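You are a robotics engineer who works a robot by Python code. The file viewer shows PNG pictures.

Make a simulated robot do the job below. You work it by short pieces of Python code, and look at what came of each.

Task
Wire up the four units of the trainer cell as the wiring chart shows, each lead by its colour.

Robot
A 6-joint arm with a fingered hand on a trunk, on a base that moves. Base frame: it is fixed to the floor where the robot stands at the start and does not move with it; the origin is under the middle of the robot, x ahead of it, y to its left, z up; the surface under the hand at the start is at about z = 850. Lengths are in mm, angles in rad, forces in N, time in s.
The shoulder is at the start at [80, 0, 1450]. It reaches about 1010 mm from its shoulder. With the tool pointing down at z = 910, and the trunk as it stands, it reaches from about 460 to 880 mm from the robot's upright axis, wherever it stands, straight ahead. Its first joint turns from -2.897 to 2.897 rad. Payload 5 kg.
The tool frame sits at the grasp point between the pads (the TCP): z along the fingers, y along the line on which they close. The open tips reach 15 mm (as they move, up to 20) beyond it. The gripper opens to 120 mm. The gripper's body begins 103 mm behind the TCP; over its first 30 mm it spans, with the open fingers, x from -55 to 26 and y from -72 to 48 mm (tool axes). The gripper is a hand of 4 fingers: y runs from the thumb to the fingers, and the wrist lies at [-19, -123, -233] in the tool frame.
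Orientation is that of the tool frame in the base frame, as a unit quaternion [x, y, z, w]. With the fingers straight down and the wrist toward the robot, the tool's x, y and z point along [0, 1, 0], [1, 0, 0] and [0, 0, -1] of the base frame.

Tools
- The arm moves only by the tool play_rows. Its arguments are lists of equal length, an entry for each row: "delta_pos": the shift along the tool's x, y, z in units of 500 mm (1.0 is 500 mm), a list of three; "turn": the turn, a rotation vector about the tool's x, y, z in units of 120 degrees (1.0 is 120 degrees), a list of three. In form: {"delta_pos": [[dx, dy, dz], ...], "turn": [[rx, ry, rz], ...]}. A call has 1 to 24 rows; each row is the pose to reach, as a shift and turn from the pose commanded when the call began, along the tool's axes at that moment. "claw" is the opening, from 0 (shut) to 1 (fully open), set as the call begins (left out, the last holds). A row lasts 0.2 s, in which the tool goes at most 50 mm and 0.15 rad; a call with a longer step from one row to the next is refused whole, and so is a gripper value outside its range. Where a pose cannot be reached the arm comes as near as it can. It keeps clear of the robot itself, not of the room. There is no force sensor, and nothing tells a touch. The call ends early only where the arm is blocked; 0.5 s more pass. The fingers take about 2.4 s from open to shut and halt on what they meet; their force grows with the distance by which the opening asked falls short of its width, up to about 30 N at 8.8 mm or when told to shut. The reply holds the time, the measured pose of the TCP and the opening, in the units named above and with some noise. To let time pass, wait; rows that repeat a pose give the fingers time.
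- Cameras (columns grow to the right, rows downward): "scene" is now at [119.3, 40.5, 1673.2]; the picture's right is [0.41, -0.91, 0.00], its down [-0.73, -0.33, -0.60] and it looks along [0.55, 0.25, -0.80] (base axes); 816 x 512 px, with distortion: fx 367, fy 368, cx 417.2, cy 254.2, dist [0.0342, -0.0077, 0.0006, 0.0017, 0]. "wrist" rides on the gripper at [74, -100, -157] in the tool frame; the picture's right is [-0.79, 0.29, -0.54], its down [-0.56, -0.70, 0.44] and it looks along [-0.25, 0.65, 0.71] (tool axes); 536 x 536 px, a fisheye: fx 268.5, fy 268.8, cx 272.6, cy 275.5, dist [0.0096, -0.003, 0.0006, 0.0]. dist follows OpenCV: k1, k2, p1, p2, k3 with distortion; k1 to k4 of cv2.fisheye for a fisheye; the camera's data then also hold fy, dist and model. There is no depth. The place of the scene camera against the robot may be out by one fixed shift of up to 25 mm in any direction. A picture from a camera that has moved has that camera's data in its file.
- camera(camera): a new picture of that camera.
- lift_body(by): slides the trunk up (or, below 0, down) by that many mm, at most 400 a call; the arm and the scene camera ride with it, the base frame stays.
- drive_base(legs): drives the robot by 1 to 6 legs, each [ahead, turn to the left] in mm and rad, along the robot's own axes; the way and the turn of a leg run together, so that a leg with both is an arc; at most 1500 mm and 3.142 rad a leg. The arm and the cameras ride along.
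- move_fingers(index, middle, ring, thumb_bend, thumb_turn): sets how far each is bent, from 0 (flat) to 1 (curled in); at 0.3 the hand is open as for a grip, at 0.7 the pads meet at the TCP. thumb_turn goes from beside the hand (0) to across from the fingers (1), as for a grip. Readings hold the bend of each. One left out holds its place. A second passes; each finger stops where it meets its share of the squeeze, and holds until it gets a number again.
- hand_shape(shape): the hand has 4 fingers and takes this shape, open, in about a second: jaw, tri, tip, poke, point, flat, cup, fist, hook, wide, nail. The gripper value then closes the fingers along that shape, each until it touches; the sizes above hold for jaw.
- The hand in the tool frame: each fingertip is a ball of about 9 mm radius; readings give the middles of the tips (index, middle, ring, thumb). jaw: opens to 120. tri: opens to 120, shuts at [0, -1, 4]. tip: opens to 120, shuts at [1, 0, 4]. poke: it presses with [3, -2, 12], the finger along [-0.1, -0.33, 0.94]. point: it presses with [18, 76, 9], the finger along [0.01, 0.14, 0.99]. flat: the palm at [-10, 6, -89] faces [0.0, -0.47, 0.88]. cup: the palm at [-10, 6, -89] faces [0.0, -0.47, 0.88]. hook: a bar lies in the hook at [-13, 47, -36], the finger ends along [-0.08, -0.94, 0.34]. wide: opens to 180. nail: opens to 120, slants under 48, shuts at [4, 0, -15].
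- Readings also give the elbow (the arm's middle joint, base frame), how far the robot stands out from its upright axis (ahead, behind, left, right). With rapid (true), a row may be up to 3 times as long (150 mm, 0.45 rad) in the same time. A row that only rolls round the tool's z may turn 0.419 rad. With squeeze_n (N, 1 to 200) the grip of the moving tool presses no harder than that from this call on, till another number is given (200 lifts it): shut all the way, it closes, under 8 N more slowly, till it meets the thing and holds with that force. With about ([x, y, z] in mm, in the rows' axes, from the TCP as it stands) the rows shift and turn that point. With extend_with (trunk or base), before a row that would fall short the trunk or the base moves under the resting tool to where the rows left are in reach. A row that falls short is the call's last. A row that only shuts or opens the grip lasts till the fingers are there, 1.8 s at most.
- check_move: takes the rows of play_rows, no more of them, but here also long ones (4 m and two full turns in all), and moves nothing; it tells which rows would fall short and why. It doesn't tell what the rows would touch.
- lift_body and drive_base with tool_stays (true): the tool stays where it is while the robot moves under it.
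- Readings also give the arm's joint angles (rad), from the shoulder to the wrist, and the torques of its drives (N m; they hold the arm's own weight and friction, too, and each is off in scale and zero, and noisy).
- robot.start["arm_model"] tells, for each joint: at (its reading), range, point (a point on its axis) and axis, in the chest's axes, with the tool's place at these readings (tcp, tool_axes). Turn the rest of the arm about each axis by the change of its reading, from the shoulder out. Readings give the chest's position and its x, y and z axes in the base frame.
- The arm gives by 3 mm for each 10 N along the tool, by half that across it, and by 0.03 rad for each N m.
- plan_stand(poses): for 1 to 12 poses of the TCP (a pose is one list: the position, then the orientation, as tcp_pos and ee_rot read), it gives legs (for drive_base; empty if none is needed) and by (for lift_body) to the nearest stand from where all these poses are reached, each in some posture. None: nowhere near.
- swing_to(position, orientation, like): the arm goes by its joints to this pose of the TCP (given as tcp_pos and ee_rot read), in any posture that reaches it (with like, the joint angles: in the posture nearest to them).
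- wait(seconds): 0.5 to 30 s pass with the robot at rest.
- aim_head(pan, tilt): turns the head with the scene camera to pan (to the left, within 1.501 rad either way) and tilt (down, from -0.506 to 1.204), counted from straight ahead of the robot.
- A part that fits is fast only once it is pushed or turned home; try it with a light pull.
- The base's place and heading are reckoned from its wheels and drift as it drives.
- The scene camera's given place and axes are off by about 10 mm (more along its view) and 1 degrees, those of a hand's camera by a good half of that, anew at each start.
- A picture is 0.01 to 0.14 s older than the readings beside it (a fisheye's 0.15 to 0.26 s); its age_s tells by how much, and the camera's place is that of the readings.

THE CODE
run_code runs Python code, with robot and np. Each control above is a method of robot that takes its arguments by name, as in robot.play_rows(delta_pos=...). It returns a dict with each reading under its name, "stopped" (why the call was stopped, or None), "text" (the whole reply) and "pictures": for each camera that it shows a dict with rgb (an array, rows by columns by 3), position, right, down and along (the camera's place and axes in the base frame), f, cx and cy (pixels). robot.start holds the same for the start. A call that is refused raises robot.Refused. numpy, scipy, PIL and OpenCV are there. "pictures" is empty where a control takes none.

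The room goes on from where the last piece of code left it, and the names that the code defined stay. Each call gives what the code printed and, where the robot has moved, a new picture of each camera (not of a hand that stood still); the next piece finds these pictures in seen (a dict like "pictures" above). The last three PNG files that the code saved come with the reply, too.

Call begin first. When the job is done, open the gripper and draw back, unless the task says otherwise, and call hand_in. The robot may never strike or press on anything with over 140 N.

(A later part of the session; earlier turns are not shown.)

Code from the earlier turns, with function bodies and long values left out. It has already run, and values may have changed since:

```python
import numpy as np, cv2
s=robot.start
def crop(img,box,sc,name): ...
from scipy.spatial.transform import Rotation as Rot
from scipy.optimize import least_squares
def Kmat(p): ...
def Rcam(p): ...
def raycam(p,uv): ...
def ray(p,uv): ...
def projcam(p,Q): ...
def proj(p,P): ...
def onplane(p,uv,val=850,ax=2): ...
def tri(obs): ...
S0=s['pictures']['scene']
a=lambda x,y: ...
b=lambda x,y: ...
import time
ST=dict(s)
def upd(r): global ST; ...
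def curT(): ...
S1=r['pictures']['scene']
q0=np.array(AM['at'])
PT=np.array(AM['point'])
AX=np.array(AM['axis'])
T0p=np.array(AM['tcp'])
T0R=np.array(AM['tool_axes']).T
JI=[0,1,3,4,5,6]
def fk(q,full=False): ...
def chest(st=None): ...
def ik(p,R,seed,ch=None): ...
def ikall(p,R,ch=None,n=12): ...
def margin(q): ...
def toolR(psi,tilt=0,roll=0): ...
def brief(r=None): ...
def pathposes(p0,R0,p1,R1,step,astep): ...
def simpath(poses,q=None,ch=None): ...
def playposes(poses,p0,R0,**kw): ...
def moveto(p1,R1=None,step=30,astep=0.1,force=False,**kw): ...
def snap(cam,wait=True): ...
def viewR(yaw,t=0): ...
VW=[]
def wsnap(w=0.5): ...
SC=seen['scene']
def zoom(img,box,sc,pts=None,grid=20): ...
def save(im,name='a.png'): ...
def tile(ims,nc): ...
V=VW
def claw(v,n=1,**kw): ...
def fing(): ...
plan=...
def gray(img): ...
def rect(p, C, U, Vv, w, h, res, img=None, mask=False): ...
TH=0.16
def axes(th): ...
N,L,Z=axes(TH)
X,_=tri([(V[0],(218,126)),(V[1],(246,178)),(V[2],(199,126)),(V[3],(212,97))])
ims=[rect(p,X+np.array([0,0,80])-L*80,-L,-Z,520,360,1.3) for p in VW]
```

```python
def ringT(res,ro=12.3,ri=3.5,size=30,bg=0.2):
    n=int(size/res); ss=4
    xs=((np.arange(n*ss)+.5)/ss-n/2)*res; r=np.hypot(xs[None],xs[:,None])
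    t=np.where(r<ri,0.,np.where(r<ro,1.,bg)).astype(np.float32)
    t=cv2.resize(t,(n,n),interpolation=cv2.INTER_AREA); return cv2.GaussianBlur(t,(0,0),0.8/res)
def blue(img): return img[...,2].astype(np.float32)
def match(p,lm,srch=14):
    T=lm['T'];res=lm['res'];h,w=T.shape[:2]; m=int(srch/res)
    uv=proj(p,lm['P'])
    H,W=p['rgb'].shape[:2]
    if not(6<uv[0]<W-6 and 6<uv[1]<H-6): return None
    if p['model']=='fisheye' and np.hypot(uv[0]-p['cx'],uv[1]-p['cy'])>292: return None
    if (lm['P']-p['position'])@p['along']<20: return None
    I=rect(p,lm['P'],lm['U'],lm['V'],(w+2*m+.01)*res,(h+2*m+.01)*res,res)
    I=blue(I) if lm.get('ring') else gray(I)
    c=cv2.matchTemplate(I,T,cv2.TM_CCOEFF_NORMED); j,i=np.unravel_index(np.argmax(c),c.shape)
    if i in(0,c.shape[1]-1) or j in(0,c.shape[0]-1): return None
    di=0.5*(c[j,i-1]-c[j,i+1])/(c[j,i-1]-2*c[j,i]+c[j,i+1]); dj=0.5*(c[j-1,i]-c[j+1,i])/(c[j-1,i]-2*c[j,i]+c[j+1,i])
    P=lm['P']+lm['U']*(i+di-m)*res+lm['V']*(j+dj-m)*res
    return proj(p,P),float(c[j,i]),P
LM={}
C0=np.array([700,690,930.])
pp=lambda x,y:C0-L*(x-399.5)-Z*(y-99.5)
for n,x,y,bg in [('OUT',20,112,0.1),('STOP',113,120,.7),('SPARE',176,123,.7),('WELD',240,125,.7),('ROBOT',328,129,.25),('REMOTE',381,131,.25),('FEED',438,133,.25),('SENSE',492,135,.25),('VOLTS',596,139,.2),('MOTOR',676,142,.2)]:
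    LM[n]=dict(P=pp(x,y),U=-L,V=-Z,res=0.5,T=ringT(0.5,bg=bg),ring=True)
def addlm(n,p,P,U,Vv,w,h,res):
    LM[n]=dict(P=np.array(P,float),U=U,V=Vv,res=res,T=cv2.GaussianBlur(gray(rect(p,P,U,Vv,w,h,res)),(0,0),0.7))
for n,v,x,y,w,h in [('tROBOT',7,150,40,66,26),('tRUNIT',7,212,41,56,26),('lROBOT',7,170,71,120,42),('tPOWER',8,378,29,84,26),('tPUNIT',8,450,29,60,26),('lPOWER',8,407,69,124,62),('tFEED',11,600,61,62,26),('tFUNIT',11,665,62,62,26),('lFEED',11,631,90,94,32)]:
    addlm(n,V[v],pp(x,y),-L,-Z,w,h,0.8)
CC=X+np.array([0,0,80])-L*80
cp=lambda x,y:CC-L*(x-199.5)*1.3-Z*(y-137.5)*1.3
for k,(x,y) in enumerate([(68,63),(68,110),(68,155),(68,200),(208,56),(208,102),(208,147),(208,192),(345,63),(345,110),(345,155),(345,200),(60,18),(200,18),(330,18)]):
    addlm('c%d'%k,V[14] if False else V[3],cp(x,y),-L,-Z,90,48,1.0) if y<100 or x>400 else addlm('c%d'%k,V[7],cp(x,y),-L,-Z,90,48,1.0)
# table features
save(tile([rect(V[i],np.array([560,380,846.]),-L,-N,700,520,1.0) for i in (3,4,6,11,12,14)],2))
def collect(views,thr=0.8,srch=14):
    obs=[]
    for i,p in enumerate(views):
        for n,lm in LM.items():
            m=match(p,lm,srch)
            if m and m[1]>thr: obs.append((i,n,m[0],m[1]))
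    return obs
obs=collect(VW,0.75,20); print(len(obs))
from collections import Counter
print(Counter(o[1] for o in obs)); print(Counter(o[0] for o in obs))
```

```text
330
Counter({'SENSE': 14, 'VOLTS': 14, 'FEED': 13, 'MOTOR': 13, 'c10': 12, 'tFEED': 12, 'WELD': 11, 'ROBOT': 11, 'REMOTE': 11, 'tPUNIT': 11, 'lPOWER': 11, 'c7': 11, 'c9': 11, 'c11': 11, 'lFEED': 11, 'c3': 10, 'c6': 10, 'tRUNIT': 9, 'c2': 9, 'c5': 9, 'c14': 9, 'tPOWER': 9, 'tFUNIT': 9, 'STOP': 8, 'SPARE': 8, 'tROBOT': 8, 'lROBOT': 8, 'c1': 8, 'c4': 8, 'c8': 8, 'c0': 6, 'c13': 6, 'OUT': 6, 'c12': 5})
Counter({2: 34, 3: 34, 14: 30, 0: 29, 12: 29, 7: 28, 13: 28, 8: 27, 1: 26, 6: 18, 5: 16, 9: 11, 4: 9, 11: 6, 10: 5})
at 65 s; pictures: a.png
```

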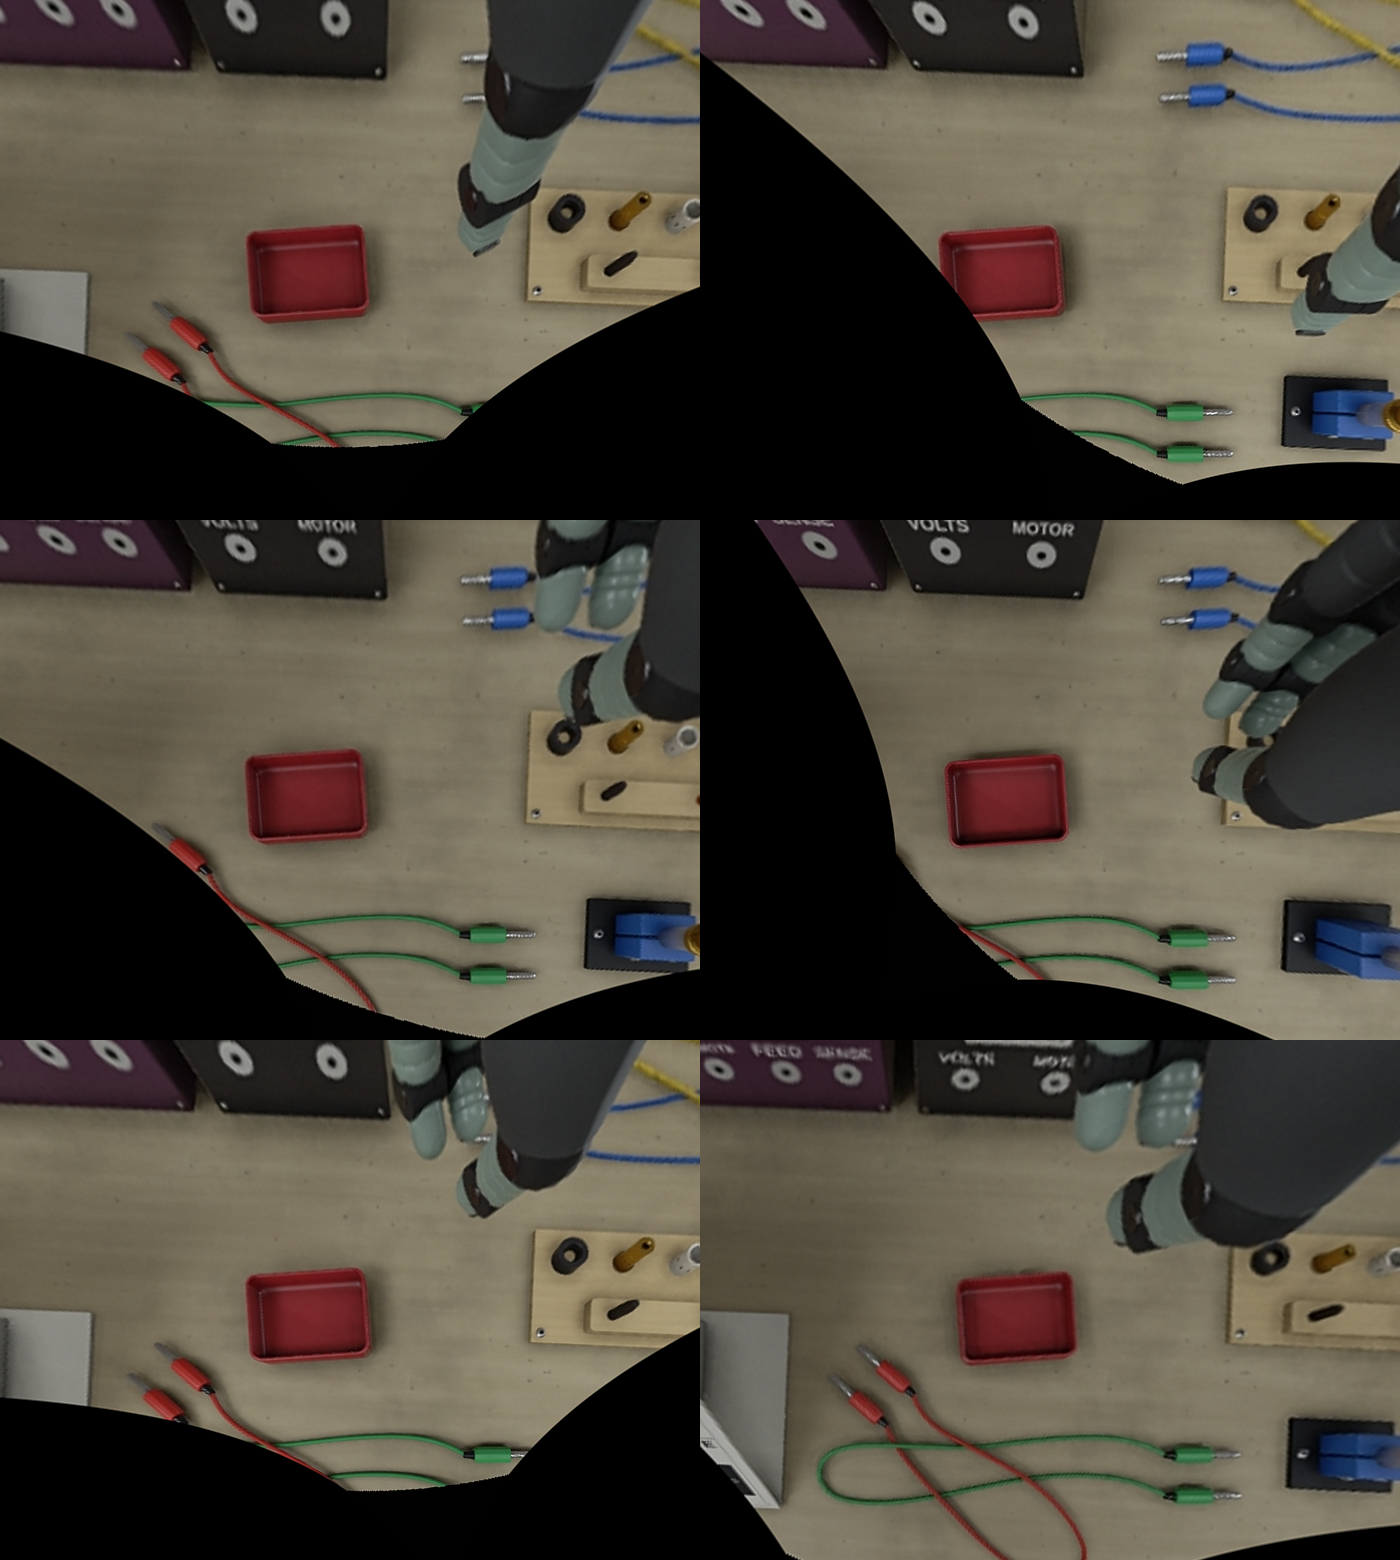

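```python
TC=np.array([560,380,846.])
tp=lambda x,y:TC-L*(x-349.5)-N*(y-259.5)
def lift(p,P,z): return onplane(p,proj(p,P),z)
for n,v,x,y,z,w,h in [('screw1',6,537,293,853,26,26),('screw2',6,598,415,850,22,22),('g1',6,492,415,853,90,28),('g2',6,492,455,853,90,28),('b1',11,505,58,853,90,28),('b2',11,505,99,853,90,28),('r1',12,187,330,853,56,50),('r2',12,158,358,853,50,44),('basec',12,90,274,849,40,40),('spot1',6,340,178,846,70,30),('spot2',6,110,160,846,50,30)]:
    addlm(n,V[v],lift(V[v],tp(x,y),z),-L,-N,w,h,0.7)
obs=collect(VW,0.8,16)
def corrected(p,m,dv=None):
    R=Rcam(p); q=dict(p)
    pos=p['position']+R@m[:3]; R=R@Rot.from_rotvec(m[3:6]).as_matrix()
    if dv is not None: pos=pos+dv[:3]; R=Rot.from_rotvec(dv[3:6]).as_matrix()@R
    q['position']=pos;q['right'],q['down'],q['along']=R.T; return q
def BA(views,obs,m0=np.zeros(6),sp=0.4,sr=0.0012):
    cnt=Counter(o[1] for o in obs); names=[n for n in LM if cnt[n]>=3]; obs=[o for o in obs if o[1] in names]
    ni={n:k for k,n in enumerate(names)}; nv=len(views)
    byv=[([ni[o[1]] for o in obs if o[0]==i],np.array([o[2] for o in obs if o[0]==i])) for i in range(nv)]
    sc=np.array([1,1,1,1e-3,1e-3,1e-3])
    def f(x,raw=False):
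        m=x[:6]*sc;dv=x[6:6+6*nv].reshape(nv,6)*sc;P=x[6+6*nv:].reshape(-1,3);r=[]
        for i,(ix,uv) in enumerate(byv):
            if len(ix): r.append((proj(corrected(views[i],m,dv[i]),P[ix])-uv).ravel())
        r=np.concatenate(r)
        if raw: return r.reshape(-1,2)
        return np.r_[r/0.25,(dv[:,:3]/sp).ravel(),(dv[:,3:]/sr).ravel(),m[:3]/8,m[3:]/0.02]
    x0=np.r_[m0/sc,np.zeros(6*nv),np.concatenate([LM[n]['P'] for n in names])]
    o=least_squares(f,x0,loss='soft_l1',f_scale=1.5,max_nfev=25)
    x=o.x;r=f(x,True); cov=np.linalg.inv(o.jac.T@o.jac)
    print('med res',np.median(np.linalg.norm(r,axis=1)),'n>1',(np.linalg.norm(r,axis=1)>1).sum(),'of',len(r),'sd mount',np.sqrt(np.diag(cov))[:6])
    return x[:6]*sc,x[6:6+6*nv].reshape(nv,6)*sc,dict(zip(names,x[6+6*nv:].reshape(-1,3)))
t=time.time();mount,dv,PP=BA(VW,obs);print(time.time()-t)
print(mount[:3],mount[3:]*1000); print(dv*[1,1,1,1000,1000,1000])
for n,P in PP.items(): print(n,P,round(P@N,1),round(P@L,1))
```

```text
med res 0.05824219723762277 n>1 1 of 387 sd mount [0.843 0.835 0.856 0.899 1.183 1.207]
14.936822891235352
[ 2.783 -4.474  3.629] [ 6.682 -3.108 -2.313]
[[-0.1   -0.031 -0.405 -2.273  3.083  0.37 ]
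 [ 0.155 -0.33   0.108 -0.211 -0.758 -1.419]
 [-0.464  0.485 -0.276  0.276  0.917 -0.469]
 [-0.235 -1.119 -0.017  0.024 -0.663 -2.283]
 [-0.28  -0.57  -0.336 -0.705  1.271 -0.422]
 [-0.145 -0.126  0.359  0.41   0.505  0.459]
 [ 0.16   0.05   0.019  0.124 -0.497  1.86 ]
 [-0.318  1.254 -0.114  0.725  0.488  1.167]
 [ 0.508 -0.646  0.03   0.647 -0.869  0.11 ]
 [ 0.44   0.126 -0.641 -0.137  1.244 -0.038]
 [-0.005  0.334  1.1   -0.714 -0.763 -1.   ]
 [ 0.426 -0.135 -0.032 -0.187  0.094  1.368]
 [ 0.013  0.595  0.465  2.816 -1.145  1.362]
 [ 0.42   1.398 -0.296 -0.617  0.373  0.366]
 [-0.506 -0.535  0.504  1.088 -0.039 -1.565]]
OUT [ 655.531 1112.04   900.166] 824.3 993.4
STOP [ 668.79  1003.432  900.395] 820.1 884.1
SPARE [677.24  934.151 900.265] 817.4 814.3
WELD [685.948 865.019 900.032] 815.0 744.7
ROBOT [697.639 771.007 899.883] 811.6 650.0
REMOTE [704.4   716.599 899.764] 809.6 595.2
FEED [711.667 657.211 899.703] 807.3 535.4
SENSE [718.439 602.725 899.629] 805.3 480.6
VOLTS [731.292 498.749 899.508] 801.4 375.9
MOTOR [741.175 419.463 899.371] 798.5 296.0
tROBOT [673.741 961.793 985.354] 818.4 842.2
tRUNIT [682.567 894.775 985.526] 816.4 774.6
lROBOT [676.764 940.613 953.253] 818.0 820.8
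tPOWER [ 704.695  715.45  1004.546] 809.7 594.0
tPUNIT [ 713.868  642.141 1005.36 ] 807.1 520.2
lPOWER [708.273 685.668 964.509] 808.5 564.1
tFEED [732.517 489.21  974.88 ] 801.1 366.3
tFUNIT [740.441 426.362 975.899] 798.9 303.0
lFEED [736.274 459.085 947.815] 800.0 335.9
c0 [ 908.299  980.142 1265.273] 1052.9 822.9
c1 [ 908.061  983.746 1203.556] 1053.2 826.5
c2 [ 907.836  983.487 1145.359] 1052.9 826.3
c3 [ 908.058  983.519 1087.121] 1053.2 826.3
c4 [ 931.712  795.837 1272.817] 1046.6 637.2
c5 [ 931.003  800.454 1213.085] 1046.6 641.9
c6 [ 930.902  800.371 1155.682] 1046.5 641.8
c7 [ 930.859  800.38  1098.328] 1046.5 641.9
c8 [ 953.494  619.371 1262.455] 1040.0 459.6
c9 [ 952.752  625.926 1202.294] 1040.3 466.1
c10 [ 952.617  625.871 1145.702] 1040.2 466.1
c11 [ 952.673  625.97  1089.136] 1040.2 466.2
c12 [ 907.114  991.184 1323.73 ] 1053.4 834.0
c13 [ 930.288  806.267 1321.487] 1046.9 647.8
c14 [ 951.37   638.626 1319.638] 1041.0 478.9
screw1 [561.698 195.528 858.808] 585.7 103.5
screw2 [454.719 116.852 857.391] 467.5 42.9
g1 [437.609 218.679 858.492] 466.9 146.2
g2 [399.147 212.063 857.887] 427.8 145.8
b1 [781.541 264.    859.011] 813.6 136.1
b2 [742.582 257.434 858.895] 774.1 135.8
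r1 [468.231 527.46  858.024] 546.3 446.1
basec [507.407 636.903 852.514] 602.4 547.9
spot1 [645.125 405.671 849.143] 701.5 297.7
spot2 [624.284 635.286 849.414] 717.5 527.7
at 65 s; pictures: none, as the robot has not moved
```

```python
TH=0.123;N,L,Z=axes(TH)
VC=[corrected(p,mount,dv[i]) for i,p in enumerate(VW)]
SOCK=['OUT','STOP','SPARE','WELD','ROBOT','REMOTE','FEED','SENSE','VOLTS','MOTOR']
old=LM;LM={}
for n,lm in old.items():
    if n not in PP: continue
    hor=abs(lm['V'][2])<0.5
    U,Vv=(-L,-N) if hor else (-L,-Z)
    if lm.get('ring'): LM[n]=dict(lm,P=PP[n],U=U,V=Vv); continue
    h,w=lm['T'].shape;res=lm['res']
    vs=[o[0] for o in obs if o[1]==n]; nr=np.cross(U,Vv)
    sc=[abs((VC[i]['position']-PP[n])@nr)/np.linalg.norm(VC[i]['position']-PP[n])**3 for i in vs]
    good=[o[3] for o in obs if o[1]==n]
    best=[vs[k] for k in np.argsort(sc)[::-1] if good[k]>0.88][:3]
    T=np.mean([gray(rect(VC[i],PP[n],U,Vv,(w+.01)*res,(h+.01)*res,res)) for i in best],0)
    LM[n]=dict(P=PP[n],U=U,V=Vv,res=res,T=T)
obs=collect(VC,0.85,6)
mount,dv,PP=BA(VW,obs,mount,sp=0.6,sr=0.0015)
print(mount[:3],mount[3:]*1000)
VC=[corrected(p,mount,dv[i]) for i,p in enumerate(VW)]
for n in PP: LM[n]['P']=PP[n]
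def tf(P): P=np.array(P,float); return np.stack([P@N,P@L,P@Z],-1)
def ft(Q): Q=np.array(Q,float); return Q[...,0:1]*N+Q[...,1:2]*L+Q[...,2:3]*Z
for n in SOCK+['lROBOT','lPOWER','lFEED','c3','c11','spot1','spot2','g1','b1','r1']: print(n,tf(PP[n]))
save(tile([zoom(VC[i]['rgb'],bx,3) for i,bx in [(13,(0,0,240,290)),(0,(0,120,240,410)),(1,(0,130,240,440))]],3))
ims=[rect(VC[i],PP[n],-L,-N,110,70,0.2) for i,n in [(11,'g1'),(6,'g1'),(11,'b1'),(7,'r1'),(12,'r1'),(8,'r1')]]+[rect(VC[i],PP[n],-L,-Z,110,70,0.2) for i,n in [(8,'FEED'),(11,'MOTOR'),(10,'VOLTS')]]
save(tile(ims,3),'b.png')
```

```text
med res 0.04543896893367265 n>1 0 of 374 sd mount [1.059 1.056 1.072 1.097 1.449 1.449]
[ 2.735 -4.523  3.55 ] [ 6.623 -2.763 -2.365]
OUT [ 787.298 1023.477  899.996]
STOP [786.725 913.41  900.656]
SPARE [786.801 843.797 900.221]
WELD [786.98  774.241 900.053]
ROBOT [787.029 679.511 899.927]
REMOTE [787.05  624.699 899.826]
FEED [787.007 564.886 899.728]
SENSE [787.054 509.987 899.641]
VOLTS [787.054 405.225 899.511]
MOTOR [787.091 325.296 899.433]
lROBOT [787.247 850.729 953.102]
lPOWER [787.144 593.566 964.469]
lFEED [787.155 365.274 947.868]
c3 [1022.027  864.76  1087.167]
c11 [1022.343  504.304 1089.124]
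spot1 [690.094 323.434 849.152]
spot2 [697.394 553.718 849.743]
g1 [461.048 163.081 858.17 ]
b1 [808.692 165.874 858.414]
r1 [529.195 466.005 857.775]
at 65 s; pictures: b.png
```

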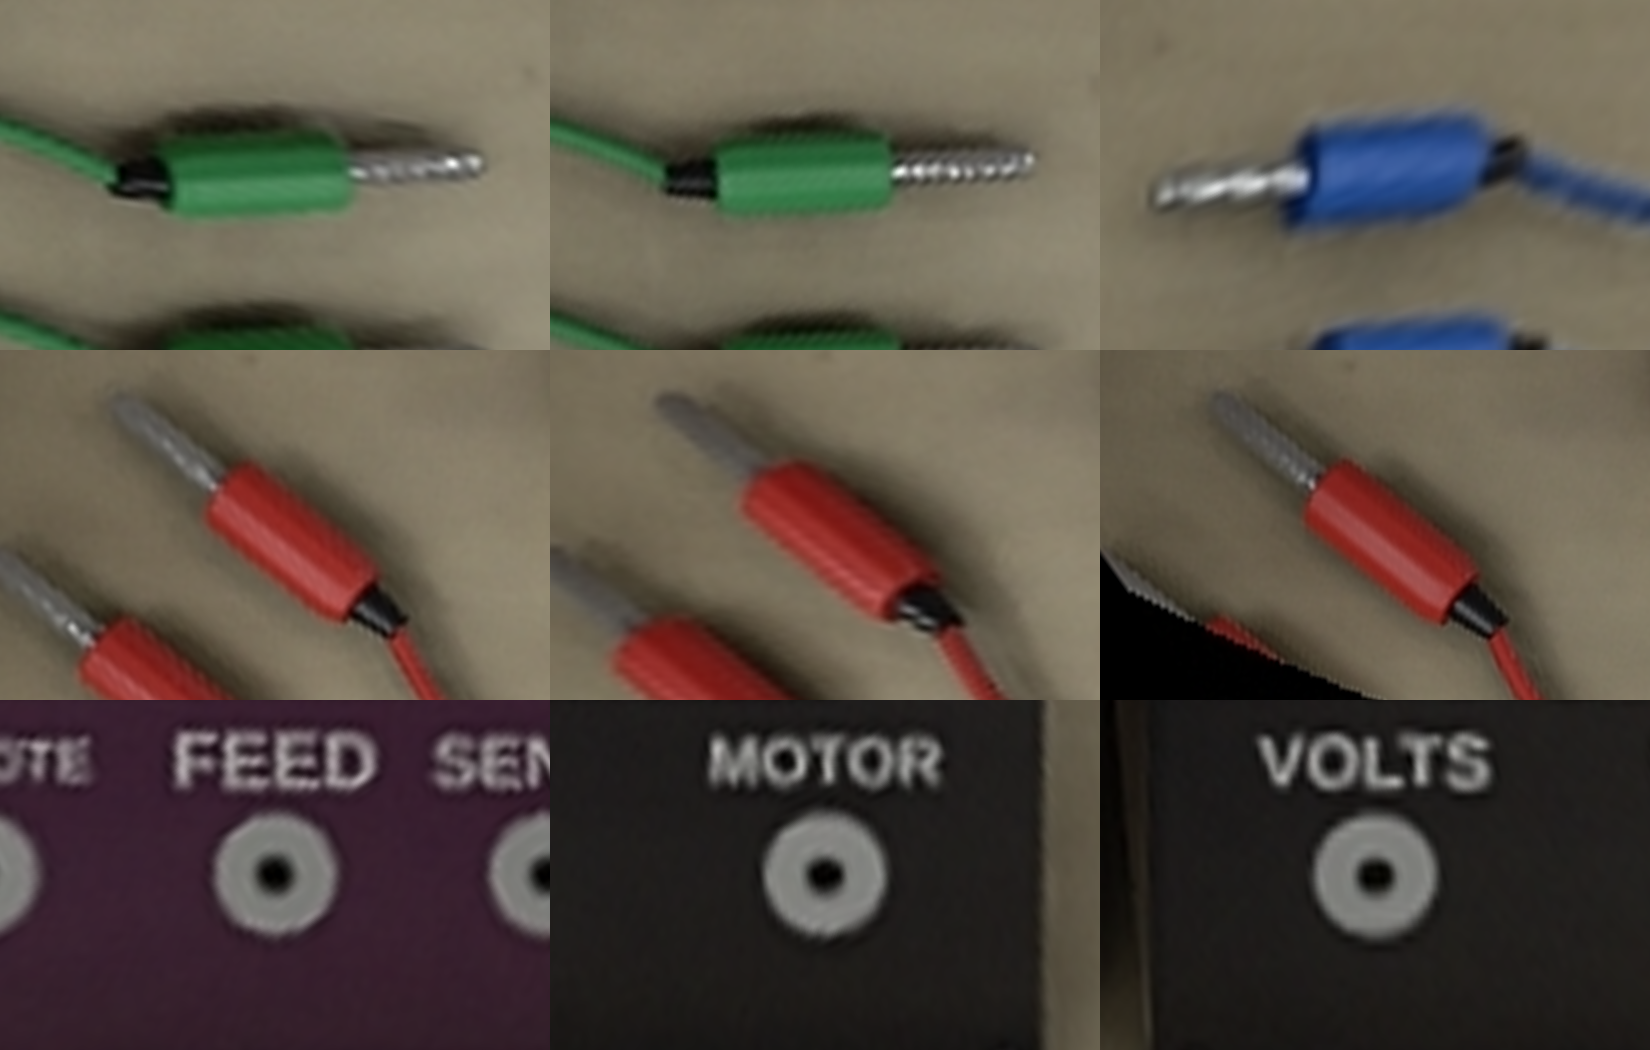

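```python
save(tile([zoom(VC[i]['rgb'],bx,3) for i,bx in [(13,(0,0,240,290)),(0,(0,120,240,410))]],2),'a.png')
save(tile([zoom(VC[i]['rgb'],bx,3) for i,bx in [(1,(0,130,240,440)),(14,(0,60,240,400))]],2),'b.png')
```

```text
at 65 s; pictures: a.png, b.png
```

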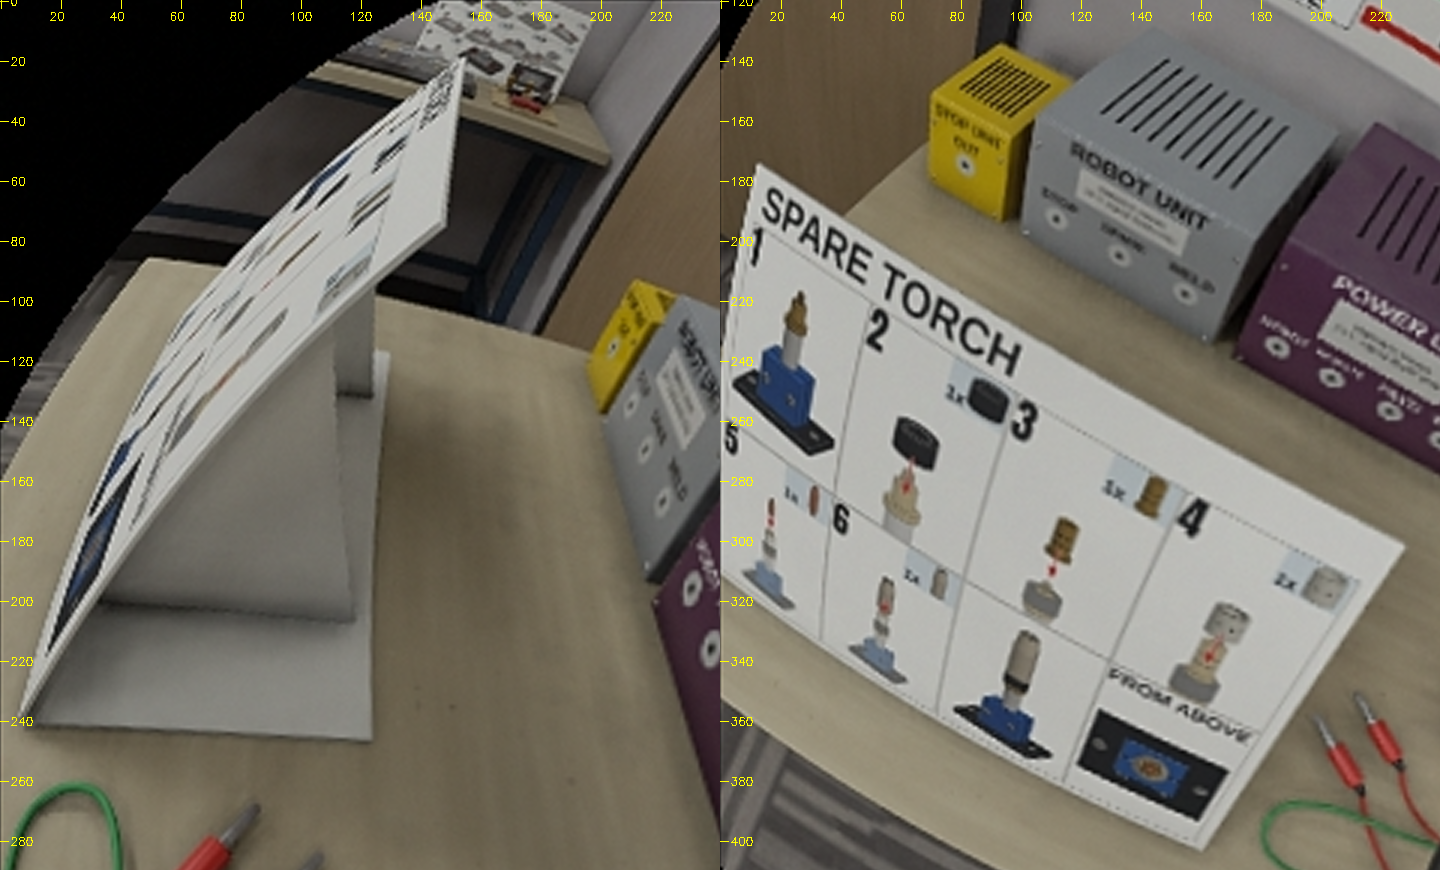

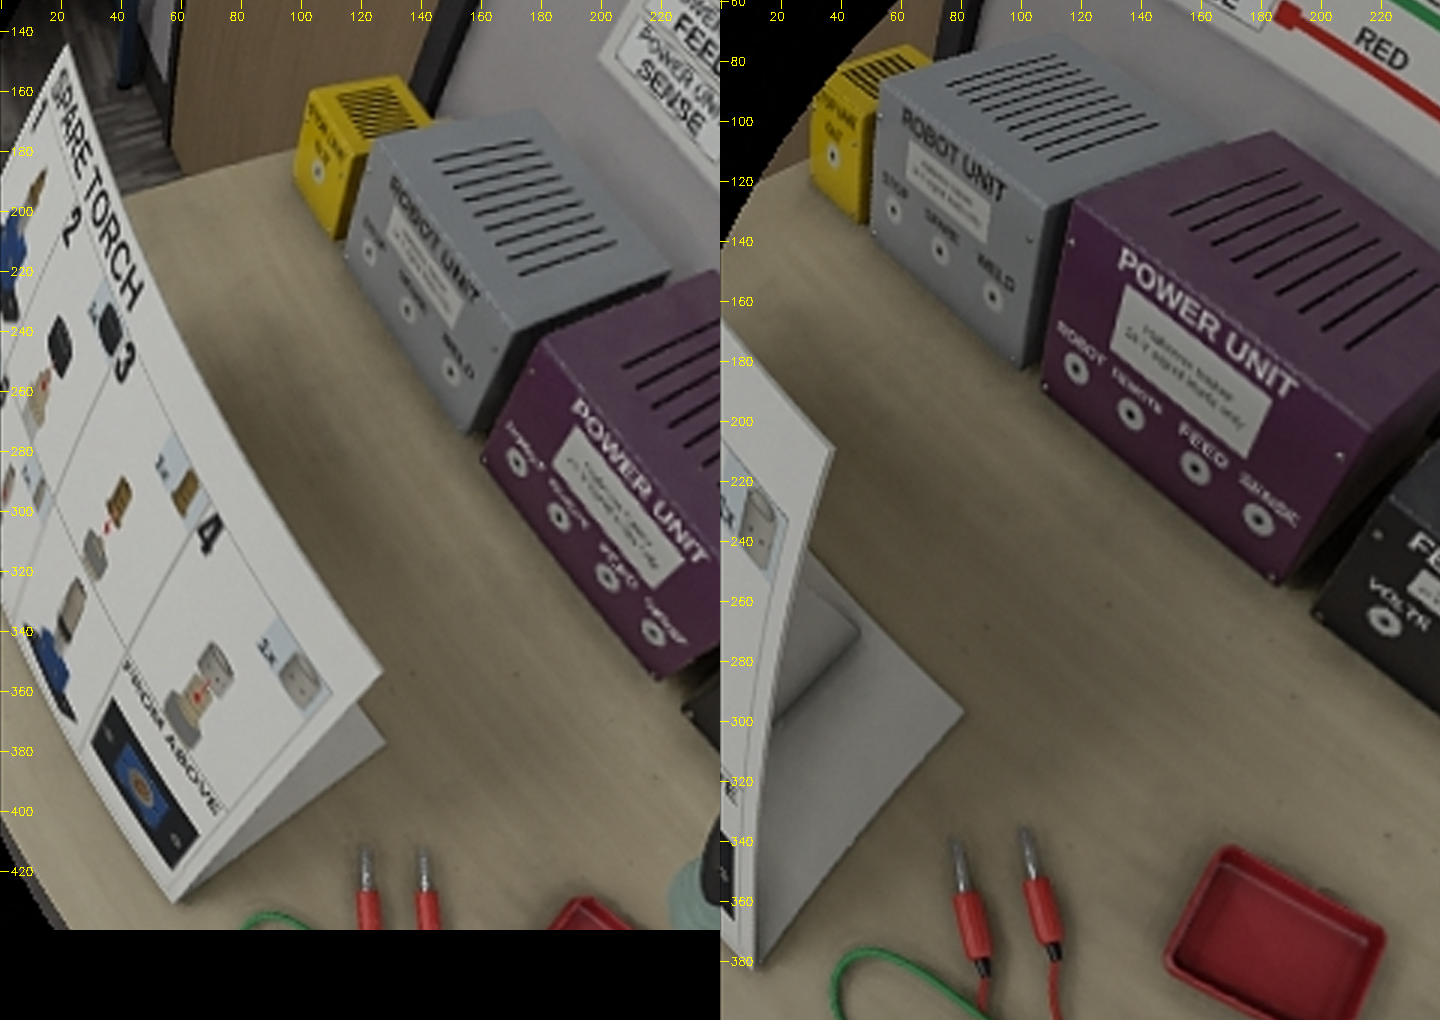

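```python
def T3(o): X,r=tri([(VC[i],uv) for i,uv in o]); return tf(X),np.abs(r).max()
print('sign TR',T3([(13,(148,75)),(0,(228,302)),(1,(127,353)),(14,(38,209))]))
print('sign TL',T3([(13,(154,19)),(0,(12,174)),(1,(22,144))]))
print('sign BR',T3([(13,(6,240)),(0,(160,403)),(1,(58,431))]))
print('base RR',T3([(13,(123.5,246)),(1,(128,377)),(14,(81,297))]))
for n,i,uv in [('base RL',13,(129.5,117)),('table FL',13,(49,85.5)),('table left',13,(170,108)),('table left',1,(70,187)),('table front',13,(0,159)),('table front',0,(100,415)),('table front',1,(15,430)),('stop BL',1,(97,189)),('stop BR',1,(112,209))]:
    print(n,tf(onplane(VC[i],uv,850)))
def onpanel(p,uv,xt=787):
    d=ray(p,uv);o=p['position'];return o+d*(xt-o@N)/(d@N)
for n,i,uv in [('stop TL',1,(103,159)),('robot TL',1,(124,175)),('robot TR',1,(172,240)),('pow TL',14,(117,126)),('pow TR',14,(216,203)),('feed TL',3,(215,207))]:
    print(n,tf(onpanel(VC[i],uv)))
# calibrate head camera with a PnP on the landmarks
def localize(p,srchs=(40,8,5),thr=0.8,sp=20,sr=0.03,names=None,verbose=True):
    q=p;x=np.zeros(6)
    for sr_ in srchs:
        ob=[]
        for n,lm in LM.items():
            if names and n not in names: continue
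            if sr_>25 and lm.get('ring'): continue
            m=match(q,lm,sr_)
            if m and m[1]>thr: ob.append((n,m[0]))
        if len(ob)<2: print('too few',len(ob)); return None
        P=np.array([LM[n]['P'] for n,_ in ob]);uv=np.array([u for _,u in ob])
        f=lambda x:np.r_[((proj(corrected(p,np.zeros(6),x*[1,1,1,1e-3,1e-3,1e-3]),P)-uv)/0.15).ravel(),x[:3]/sp,x[3:]*1e-3/sr]
        o=least_squares(f,x,loss='cauchy',f_scale=8 if sr_>25 else 2.); x=o.x
        q=corrected(p,np.zeros(6),x*[1,1,1,1e-3,1e-3,1e-3])
    r=np.linalg.norm(proj(q,P)-uv,axis=1)
    if verbose: print('loc n',len(ob),'med',np.median(r).round(2),'out',(r>0.7).sum(),'d',x,'sd',np.sqrt(np.diag(np.linalg.inv(o.jac.T@o.jac))).round(1))
    return q
SV=[S0,S1,SC,seen['scene']]
SVC=[localize(p,thr=0.7) for p in SV]
for p,q in zip(SV,SVC): print(Rcam(p).T@(q['position']-p['position']),1000*Rot.from_matrix(Rcam(p).T@Rcam(q)).as_rotvec())
def topview(p,x0=300,x1=1050,y0=-200,y1=1200,z=852,res=1.0,grid=50):
    C=ft([(x0+x1)/2,(y0+y1)/2,z]); im=rect(p,C,-L,-N,y1-y0,x1-x0,res).copy()
    for x in range(-(-int(x0)//grid)*grid,int(x1),grid):
        Y=int((x1-x)/res); cv2.line(im,(0,Y),(8,Y),(255,255,0),1); cv2.putText(im,str(x),(10,Y+4),0,0.38,(255,255,0),1)
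    for y in range(-(-int(y0)//grid)*grid,int(y1),grid):
        X=int((y1-y)/res); cv2.line(im,(X,0),(X,8),(255,255,0),1); cv2.putText(im,str(y),(X-12,20),0,0.38,(255,255,0),1)
    return im
save(topview(SVC[2],250,1050,-250,1250))
```

```text
sign TR (array([ 543.35 ,  568.701, 1113.163]), np.float64(0.9))
sign TL (array([ 542.614,  989.786, 1112.838]), np.float64(0.5))
sign BR (array([392.423, 568.876, 852.733]), np.float64(0.5))
base RR (array([583.438, 569.673, 851.997]), np.float64(0.4))
base RL [583.615 994.742 850.   ]
table FL [ 321.859 1109.915  850.   ]
table left [ 708.512 1122.015  850.   ]
table left [ 712.761 1108.991  850.   ]
table front [319.659 756.147 850.   ]
table front [314.508 678.316 850.   ]
table front [316.171 617.036 850.   ]
stop BL [ 789.043 1070.776  850.   ]
stop BR [797.178 978.864 850.   ]
stop TL [ 787.    1068.985  963.273]
robot TL [ 787.     951.102 1000.608]
robot TR [ 787.     732.272 1003.758]
pow TL [ 787.     713.04  1018.221]
pow TR [ 787.     477.461 1018.913]
feed TL [787.    446.681 990.478]
loc n 37 med 0.05 out 1 d [ -4.57  -11.696 -19.814   4.861  -9.508 -11.548] sd [0.7 0.6 1.  0.7 0.9 0.5]
loc n 36 med 0.06 out 1 d [ -3.367  -7.021 -19.762   9.936  -2.323 -11.72 ] sd [0.7 0.7 1.  0.7 0.9 0.5]
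loc n 40 med 0.07 out 1 d [ -2.797 -10.381 -19.302   7.429  -6.736 -11.375] sd [0.8 0.8 1.1 0.8 1.  0.6]
loc n 29 med 0.07 out 0 d [ -3.825 -11.211 -19.314   4.991  -8.631 -11.485] sd [0.8 0.7 1.2 0.7 1.  0.5]
[ 8.787 19.043 10.508] [10.663  6.487  9.571]
[-0.59  18.36  10.665] [10.1    6.149 10.082]
[ 6.975 19.335  8.104] [9.76  6.288 9.755]
[ 8.84  18.653  9.342] [9.89  6.631 9.462]
at 65 s; pictures: a.png
```

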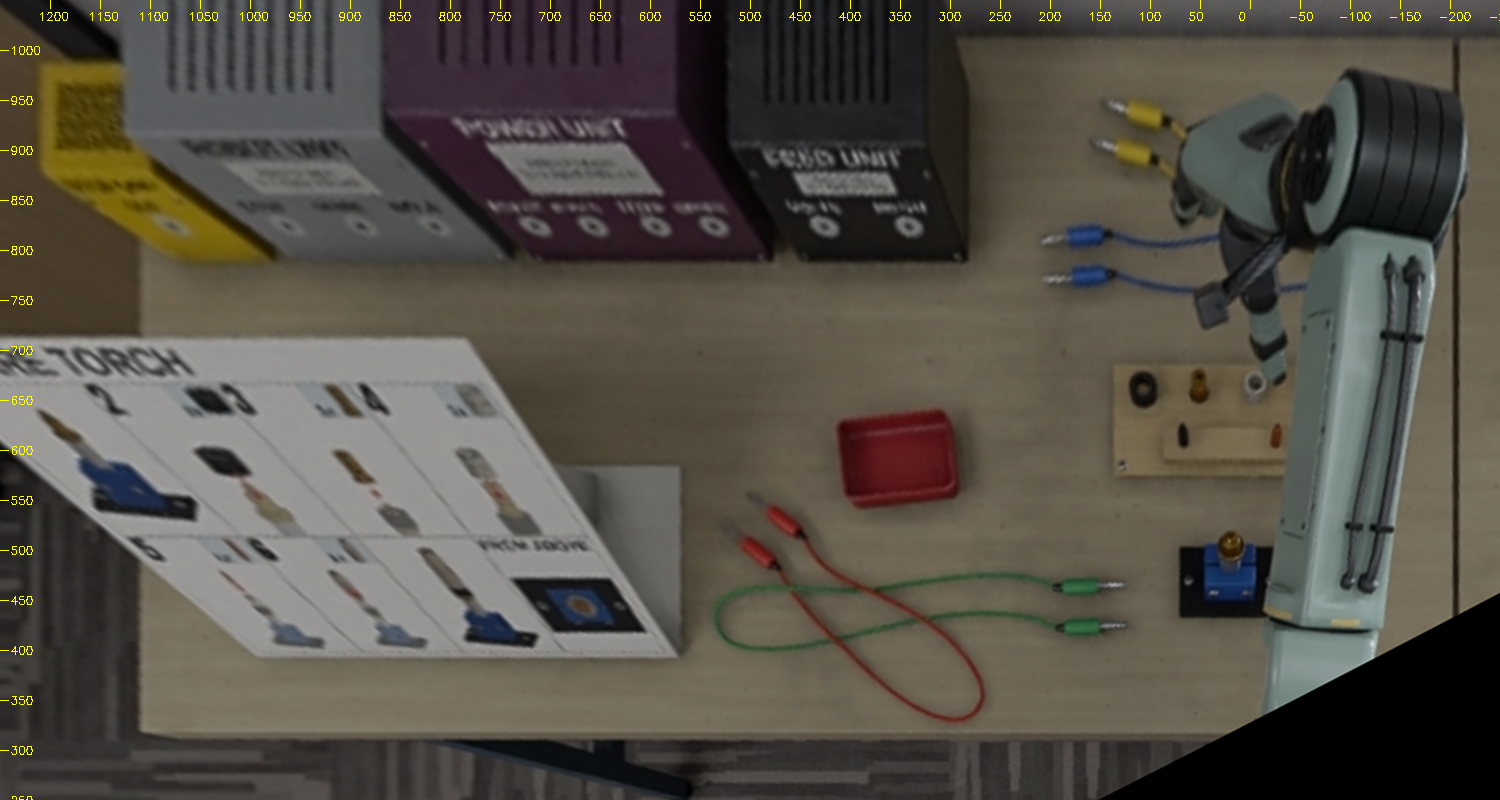

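```python
def armpts(q,ch):
    cp,cR=ch; R=np.eye(3);t=np.zeros(3);pts=[];ax=[]
    for i in JI:
        pts.append(cR@(R@PT[i]+t)+cp); ax.append(cR@R@AX[i])
        Ri=Rot.from_rotvec(AX[i]/np.linalg.norm(AX[i])*(q[i]-q0[i])).as_matrix()
        t=t+R@(PT[i]-Ri@PT[i]); R=R@Ri
    return np.array(pts),np.array(ax),cR@(R@T0p+t)+cp,cR@R@T0R
def facing(p,C,size,res,up=None):
    d=C-p['position'];d/=np.linalg.norm(d); U=np.cross(p['down'],d);U/=np.linalg.norm(U);Vv=np.cross(d,U)
    im=rect(p,C,U,Vv,size,size,res).copy(); c=int(size/res/2)
    for rr in (30,50): cv2.circle(im,(c,c),int(rr/res),(255,0,255),1)
    return im
ims=[]
for p,st in [(SVC[0],s),(SVC[2],VW[5]['st']),(SVC[3],ST)]:
    pts,ax,tp_,tR=armpts(np.array(st['joint angles']),chest(st))
    ims+=[facing(p,pts[4],300,0.6),facing(p,pts[3],300,0.6),facing(p,tp_+tR@np.array([74,-100,-157.]),300,0.6)]
save(tile(ims,3))
```

```text
at 65 s; pictures: a.png
```

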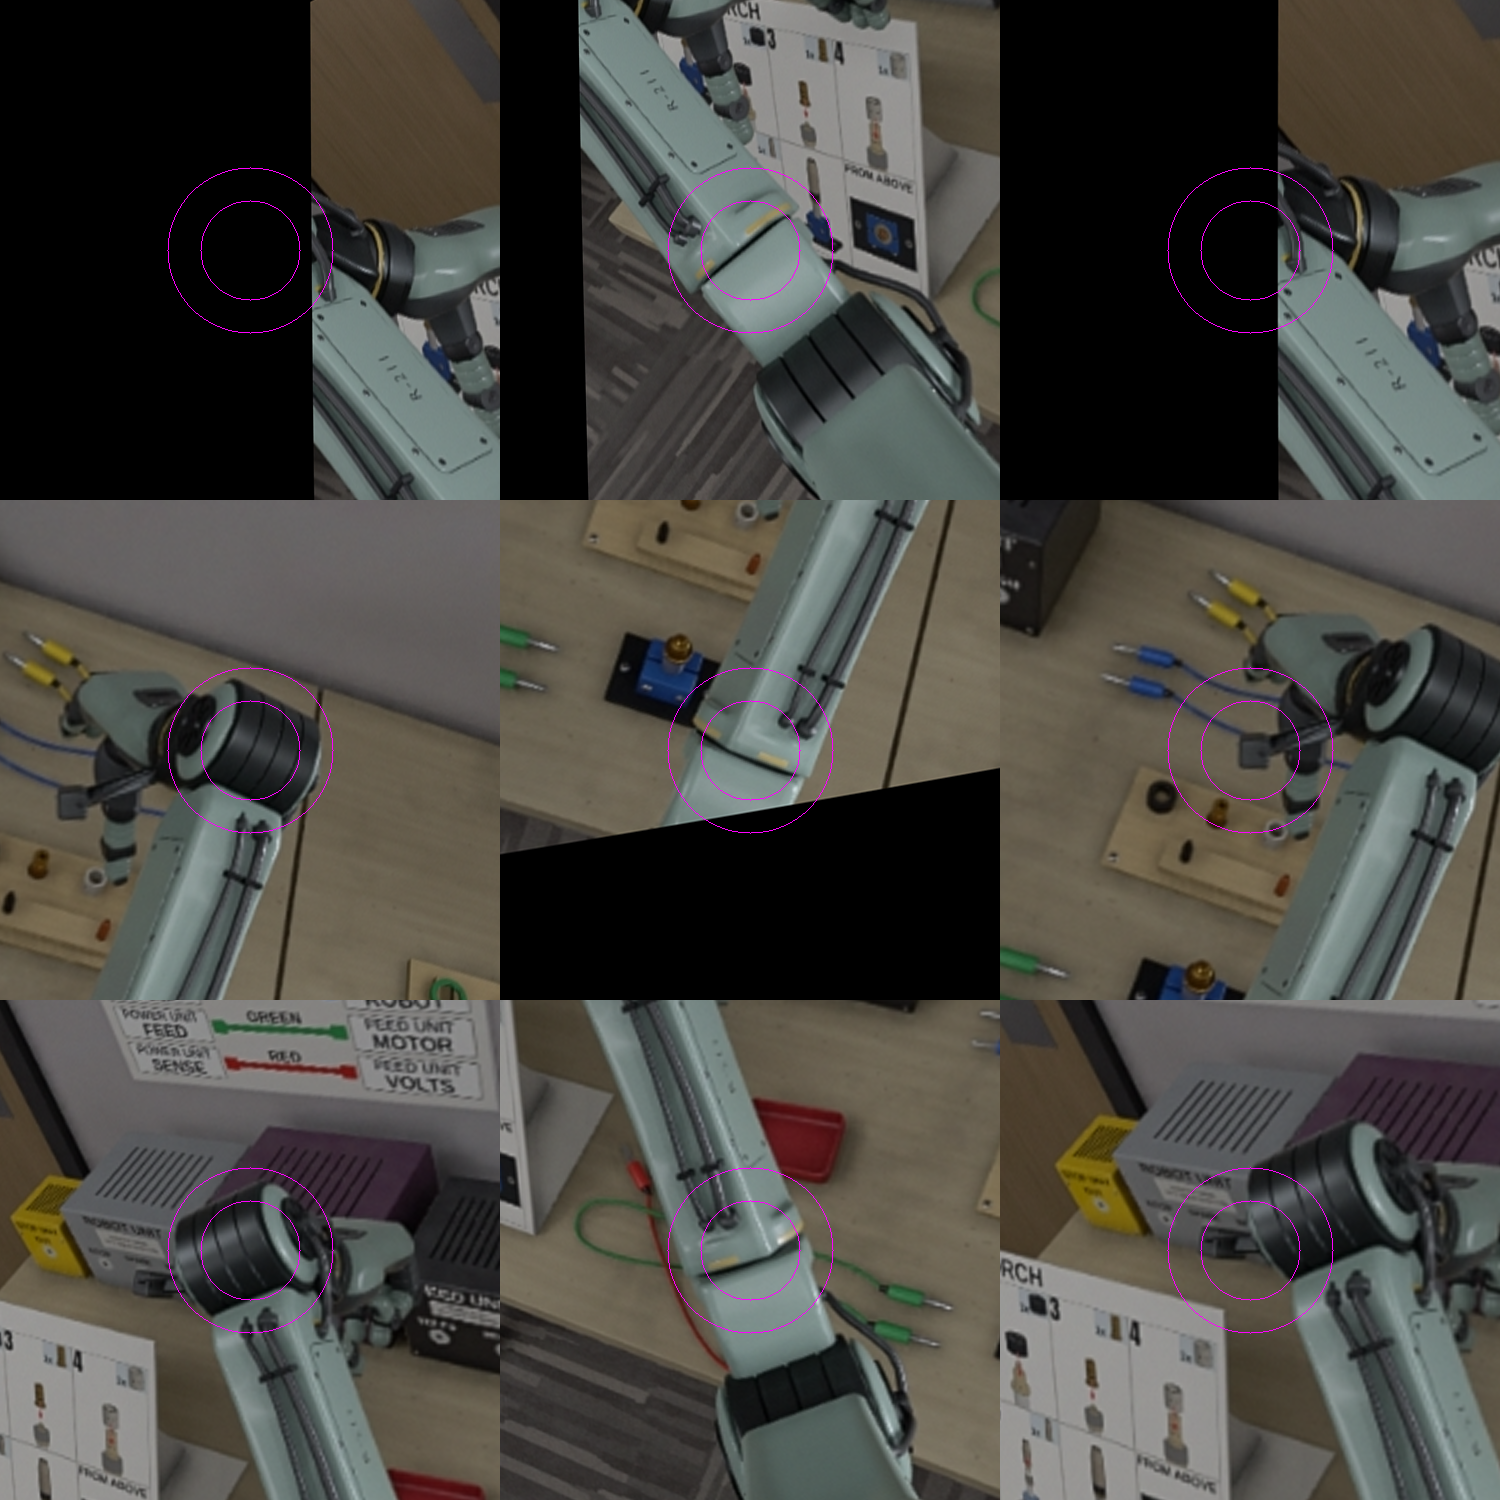

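```python
RT=np.stack([N,L,Z],1)   # table frame -> map frame
def boxd(P,lo,hi):
    d=np.maximum(np.array(lo)-P,P-np.array(hi)); return np.linalg.norm(np.maximum(d,0),axis=1)+np.minimum(d.max(1),0)
sa=np.arctan2(543-392,1113-852); SGN=Rot.from_euler('y',sa).as_matrix()
BOX={'stop':((787,975,850),(900,1071,964)),'robot':((787,731,850),(990,952,1004)),'power':((787,476,850),(990,714,1020)),'feed':((787,282,850),(970,448,991)),
 'wall':((1020,-3000,0),(1200,3000,2500)),'table':((316,-1500,820),(1020,1112,850)),'sbase':((392,568,850),(584,992,854)),'prop':((470,625,850),(570,935,1010)),
 'tray':((545,290,850),(638,408,872)),'board':((575,-110,850),(688,137,935)),'torch':((432,-35,850),(504,72,965))}
def envd(P):
    o={k:boxd(P,*v) for k,v in BOX.items()}
    o['sign']=boxd((P-[392,0,852])@SGN,(-2,568,0),(6,991,303))
    return o
HS=[((-19,-81,-177),40),((-19,-50,-140),40),((-33,-12,-118),28),((2,-12,-118),27),((-33,18,-92),27),((3,18,-92),26),((3,-42,-92),26),((0,-45,-60),19),((0,-38,-30),14),((12,42,-60),15),((6,35,-28),13),((-14,35,-55),15),((-40,30,-55),17),((-14,15,-35),13),((-40,12,-42),14),((74,-100,-157),18),((45,-92,-165),14)]
HP=np.array([h[0] for h in HS],float);HR=np.array([h[1] for h in HS],float)
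def spheres(q,ch):
    pts,ax,tp_,tR=armpts(q,ch);S=[];R=[];Nn=[]
    for a_,b_,r_,n_,nm in [(pts[1],pts[2],60,6,'upper'),(pts[2],pts[3],50,3,'elbow'),(pts[3],pts[4],44,12,'fore'),(pts[4],pts[4],52,1,'wrist'),(pts[4],pts[5],40,3,'flange')]:
        for t in np.linspace(0,1,n_): S.append(a_+(b_-a_)*t);R.append(r_);Nn.append(nm)
    return np.r_[np.array(S),HP@tR.T+tp_],np.r_[R,HR],Nn+['hand%d'%i for i in range(len(HS))]
def clear(q,ch,armonly=False):   # ch in table frame
    S,R,Nn=spheres(q,ch)
    if armonly: S,R=S[:25],R[:25]
    best=(1e9,)
    for k,d in envd(S).items():
        i=np.argmin(d-R)
        if d[i]-R[i]<best[0]: best=(round(float(d[i]-R[i]),1),k,Nn[i])
    return best
# analytic IK in the chest frame (spherical wrist)
Z0=fk(np.zeros(7),True); WT=Z0[1].T@(Z0[2][4]-Z0[0]); RZ0=Z0[1]
AXZ=armpts(np.zeros(7),(np.zeros(3),np.eye(3)))[1]; print(AXZ.round(2),WT)
def aik(p,R,ch,flip=False):
    cp,cR=ch;pl=cR.T@(p-cp);Rl=cR.T@R;w=pl+Rl@WT-np.array([80,-0.35,0.1])
    q=np.zeros(7);q[0]=-np.arctan2(w[1],w[0]);rr=np.hypot(w[0],w[1]);D=np.linalg.norm(w)
    l1=np.hypot(38.7,407.1);l2=np.hypot(38.7,339.8);a1=np.arctan2(38.7,407.1);a2=np.arctan2(38.7,339.8)
    c=(D*D-l1*l1-l2*l2)/(2*l1*l2)
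    if abs(c)>1: return None
    e=np.arccos(c);q[3]=e+a1+a2
    q[1]=np.arctan2(rr,-w[2])-np.arctan2(l2*np.sin(e),l1+l2*np.cos(e))-a1
    R3=Rot.from_rotvec(AXZ[0]*q[0]).as_matrix()@Rot.from_rotvec(AXZ[1]*(q[1]+q[3])).as_matrix()
    e1,e2,e3=Rot.from_matrix(R3.T@Rl@RZ0.T).as_euler('ZYZ')
    s4,s5,s6=np.sign(AXZ[3][2]),np.sign(AXZ[4][1]),np.sign(AXZ[5][2])
    wr=lambda x:(x+np.pi)%(2*np.pi)-np.pi
    sol=[(e1*s4,e2*s5,e3*s6),(wr(e1+np.pi)*s4,-e2*s5,wr(e3+np.pi)*s6)]
    sol.sort(key=lambda t:t[1]); q[4:]=sol[1 if flip else 0]
    return q
print(aik(*curT(),chest()),ST['joint angles'])
def chT(x,y,h,z): return np.array([x,y,z],float),Rot.from_euler('z',h).as_matrix()
def evalposes(poses,ch,armonly=True):
    w=(1e9,);m=9;qs=[]
    for p,R in poses:
        q=aik(np.array(p,float),R,ch)
        if q is None: return (-999,),-1,None
        m=min(m,margin(q),q[3]-0.3);w=min(w,clear(q,ch,armonly));qs.append(q)
    return w,m,qs
for nm in ['OUT','STOP','WELD','ROBOT','FEED']:
    y=tf(LM[nm]['P'])[1]
    for tau in [10,20]:
        res=[]
        for rho in [0,-15,-28,15]:
            R=toolR(0,np.radians(tau),np.radians(-rho)); poses=[((x,y,900),R) for x in (728,768)]
            for bx in [-100,-50,0,40]:
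                for by in np.arange(-300,500,100):
                    for bz in [1450,1500,1555]:
                        w,m,qs=evalposes(poses,chT(bx,y+by,0,bz))
                        if m>0.1: res.append((w,rho,bx,int(by),bz,round(m,2)))
        res.sort(reverse=True); print(nm,tau,res[0],'| rho0',[r for r in res if r[1]==0][0])
```

```text
[[ 0.  0. -1.]
 [-0. -1. -0.]
 [-0. -1. -0.]
 [-0.  0. -1.]
 [ 0. -1. -0.]
 [-0.  0. -1.]] [ -19.465 -122.895 -233.009]
[-0.857  0.446  0.     1.812 -0.376 -1.707  0.495] [-0.853, 0.443, 0.0, 1.815, -0.374, -1.707, 0.494]
OUT 10 ((100.2, 'stop', 'flange'), -15, 40, 400, 1450, np.float64(0.21)) | rho0 ((91.6, 'stop', 'flange'), 0, 40, 200, 1555, np.float64(0.36))
OUT 20 ((100.9, 'stop', 'flange'), 0, 40, 400, 1500, np.float64(0.41)) | rho0 ((100.9, 'stop', 'flange'), 0, 40, 400, 1500, np.float64(0.41))
STOP 10 ((65.8, 'stop', 'flange'), 15, 40, 400, 1450, np.float64(0.42)) | rho0 ((50.8, 'sign', 'fore'), 0, 40, 400, 1450, np.float64(0.42))
STOP 20 ((79.4, 'sign', 'wrist'), 15, 40, 400, 1500, np.float64(0.36)) | rho0 ((35.0, 'sign', 'fore'), 0, 40, 400, 1500, np.float64(0.41))
WELD 10 ((12.9, 'sign', 'fore'), -28, 0, 0, 1555, np.float64(0.19)) | rho0 ((-12.5, 'sign', 'fore'), 0, 40, 0, 1555, np.float64(0.27))
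WELD 20 ((2.1, 'sign', 'fore'), -28, 40, 300, 1555, np.float64(0.16)) | rho0 ((-25.8, 'sign', 'fore'), 0, 40, -100, 1555, np.float64(0.24))
ROBOT 10 ((12.9, 'sign', 'fore'), -28, 0, 0, 1555, np.float64(0.19)) | rho0 ((-12.5, 'sign', 'fore'), 0, 40, 0, 1555, np.float64(0.27))
ROBOT 20 ((2.1, 'sign', 'fore'), -28, 40, 300, 1555, np.float64(0.16)) | rho0 ((-25.8, 'sign', 'fore'), 0, 40, -100, 1555, np.float64(0.24))
FEED 10 ((33.1, 'sign', 'fore'), -28, 40, -300, 1500, np.float64(0.16)) | rho0 ((-12.5, 'sign', 'fore'), 0, 40, 0, 1555, np.float64(0.27))
FEED 20 ((6.5, 'sign', 'fore'), -28, 40, -300, 1500, np.float64(0.45)) | rho0 ((-25.8, 'sign', 'fore'), 0, 40, -100, 1555, np.float64(0.24))
at 65 s; pictures: none, as the robot has not moved
```

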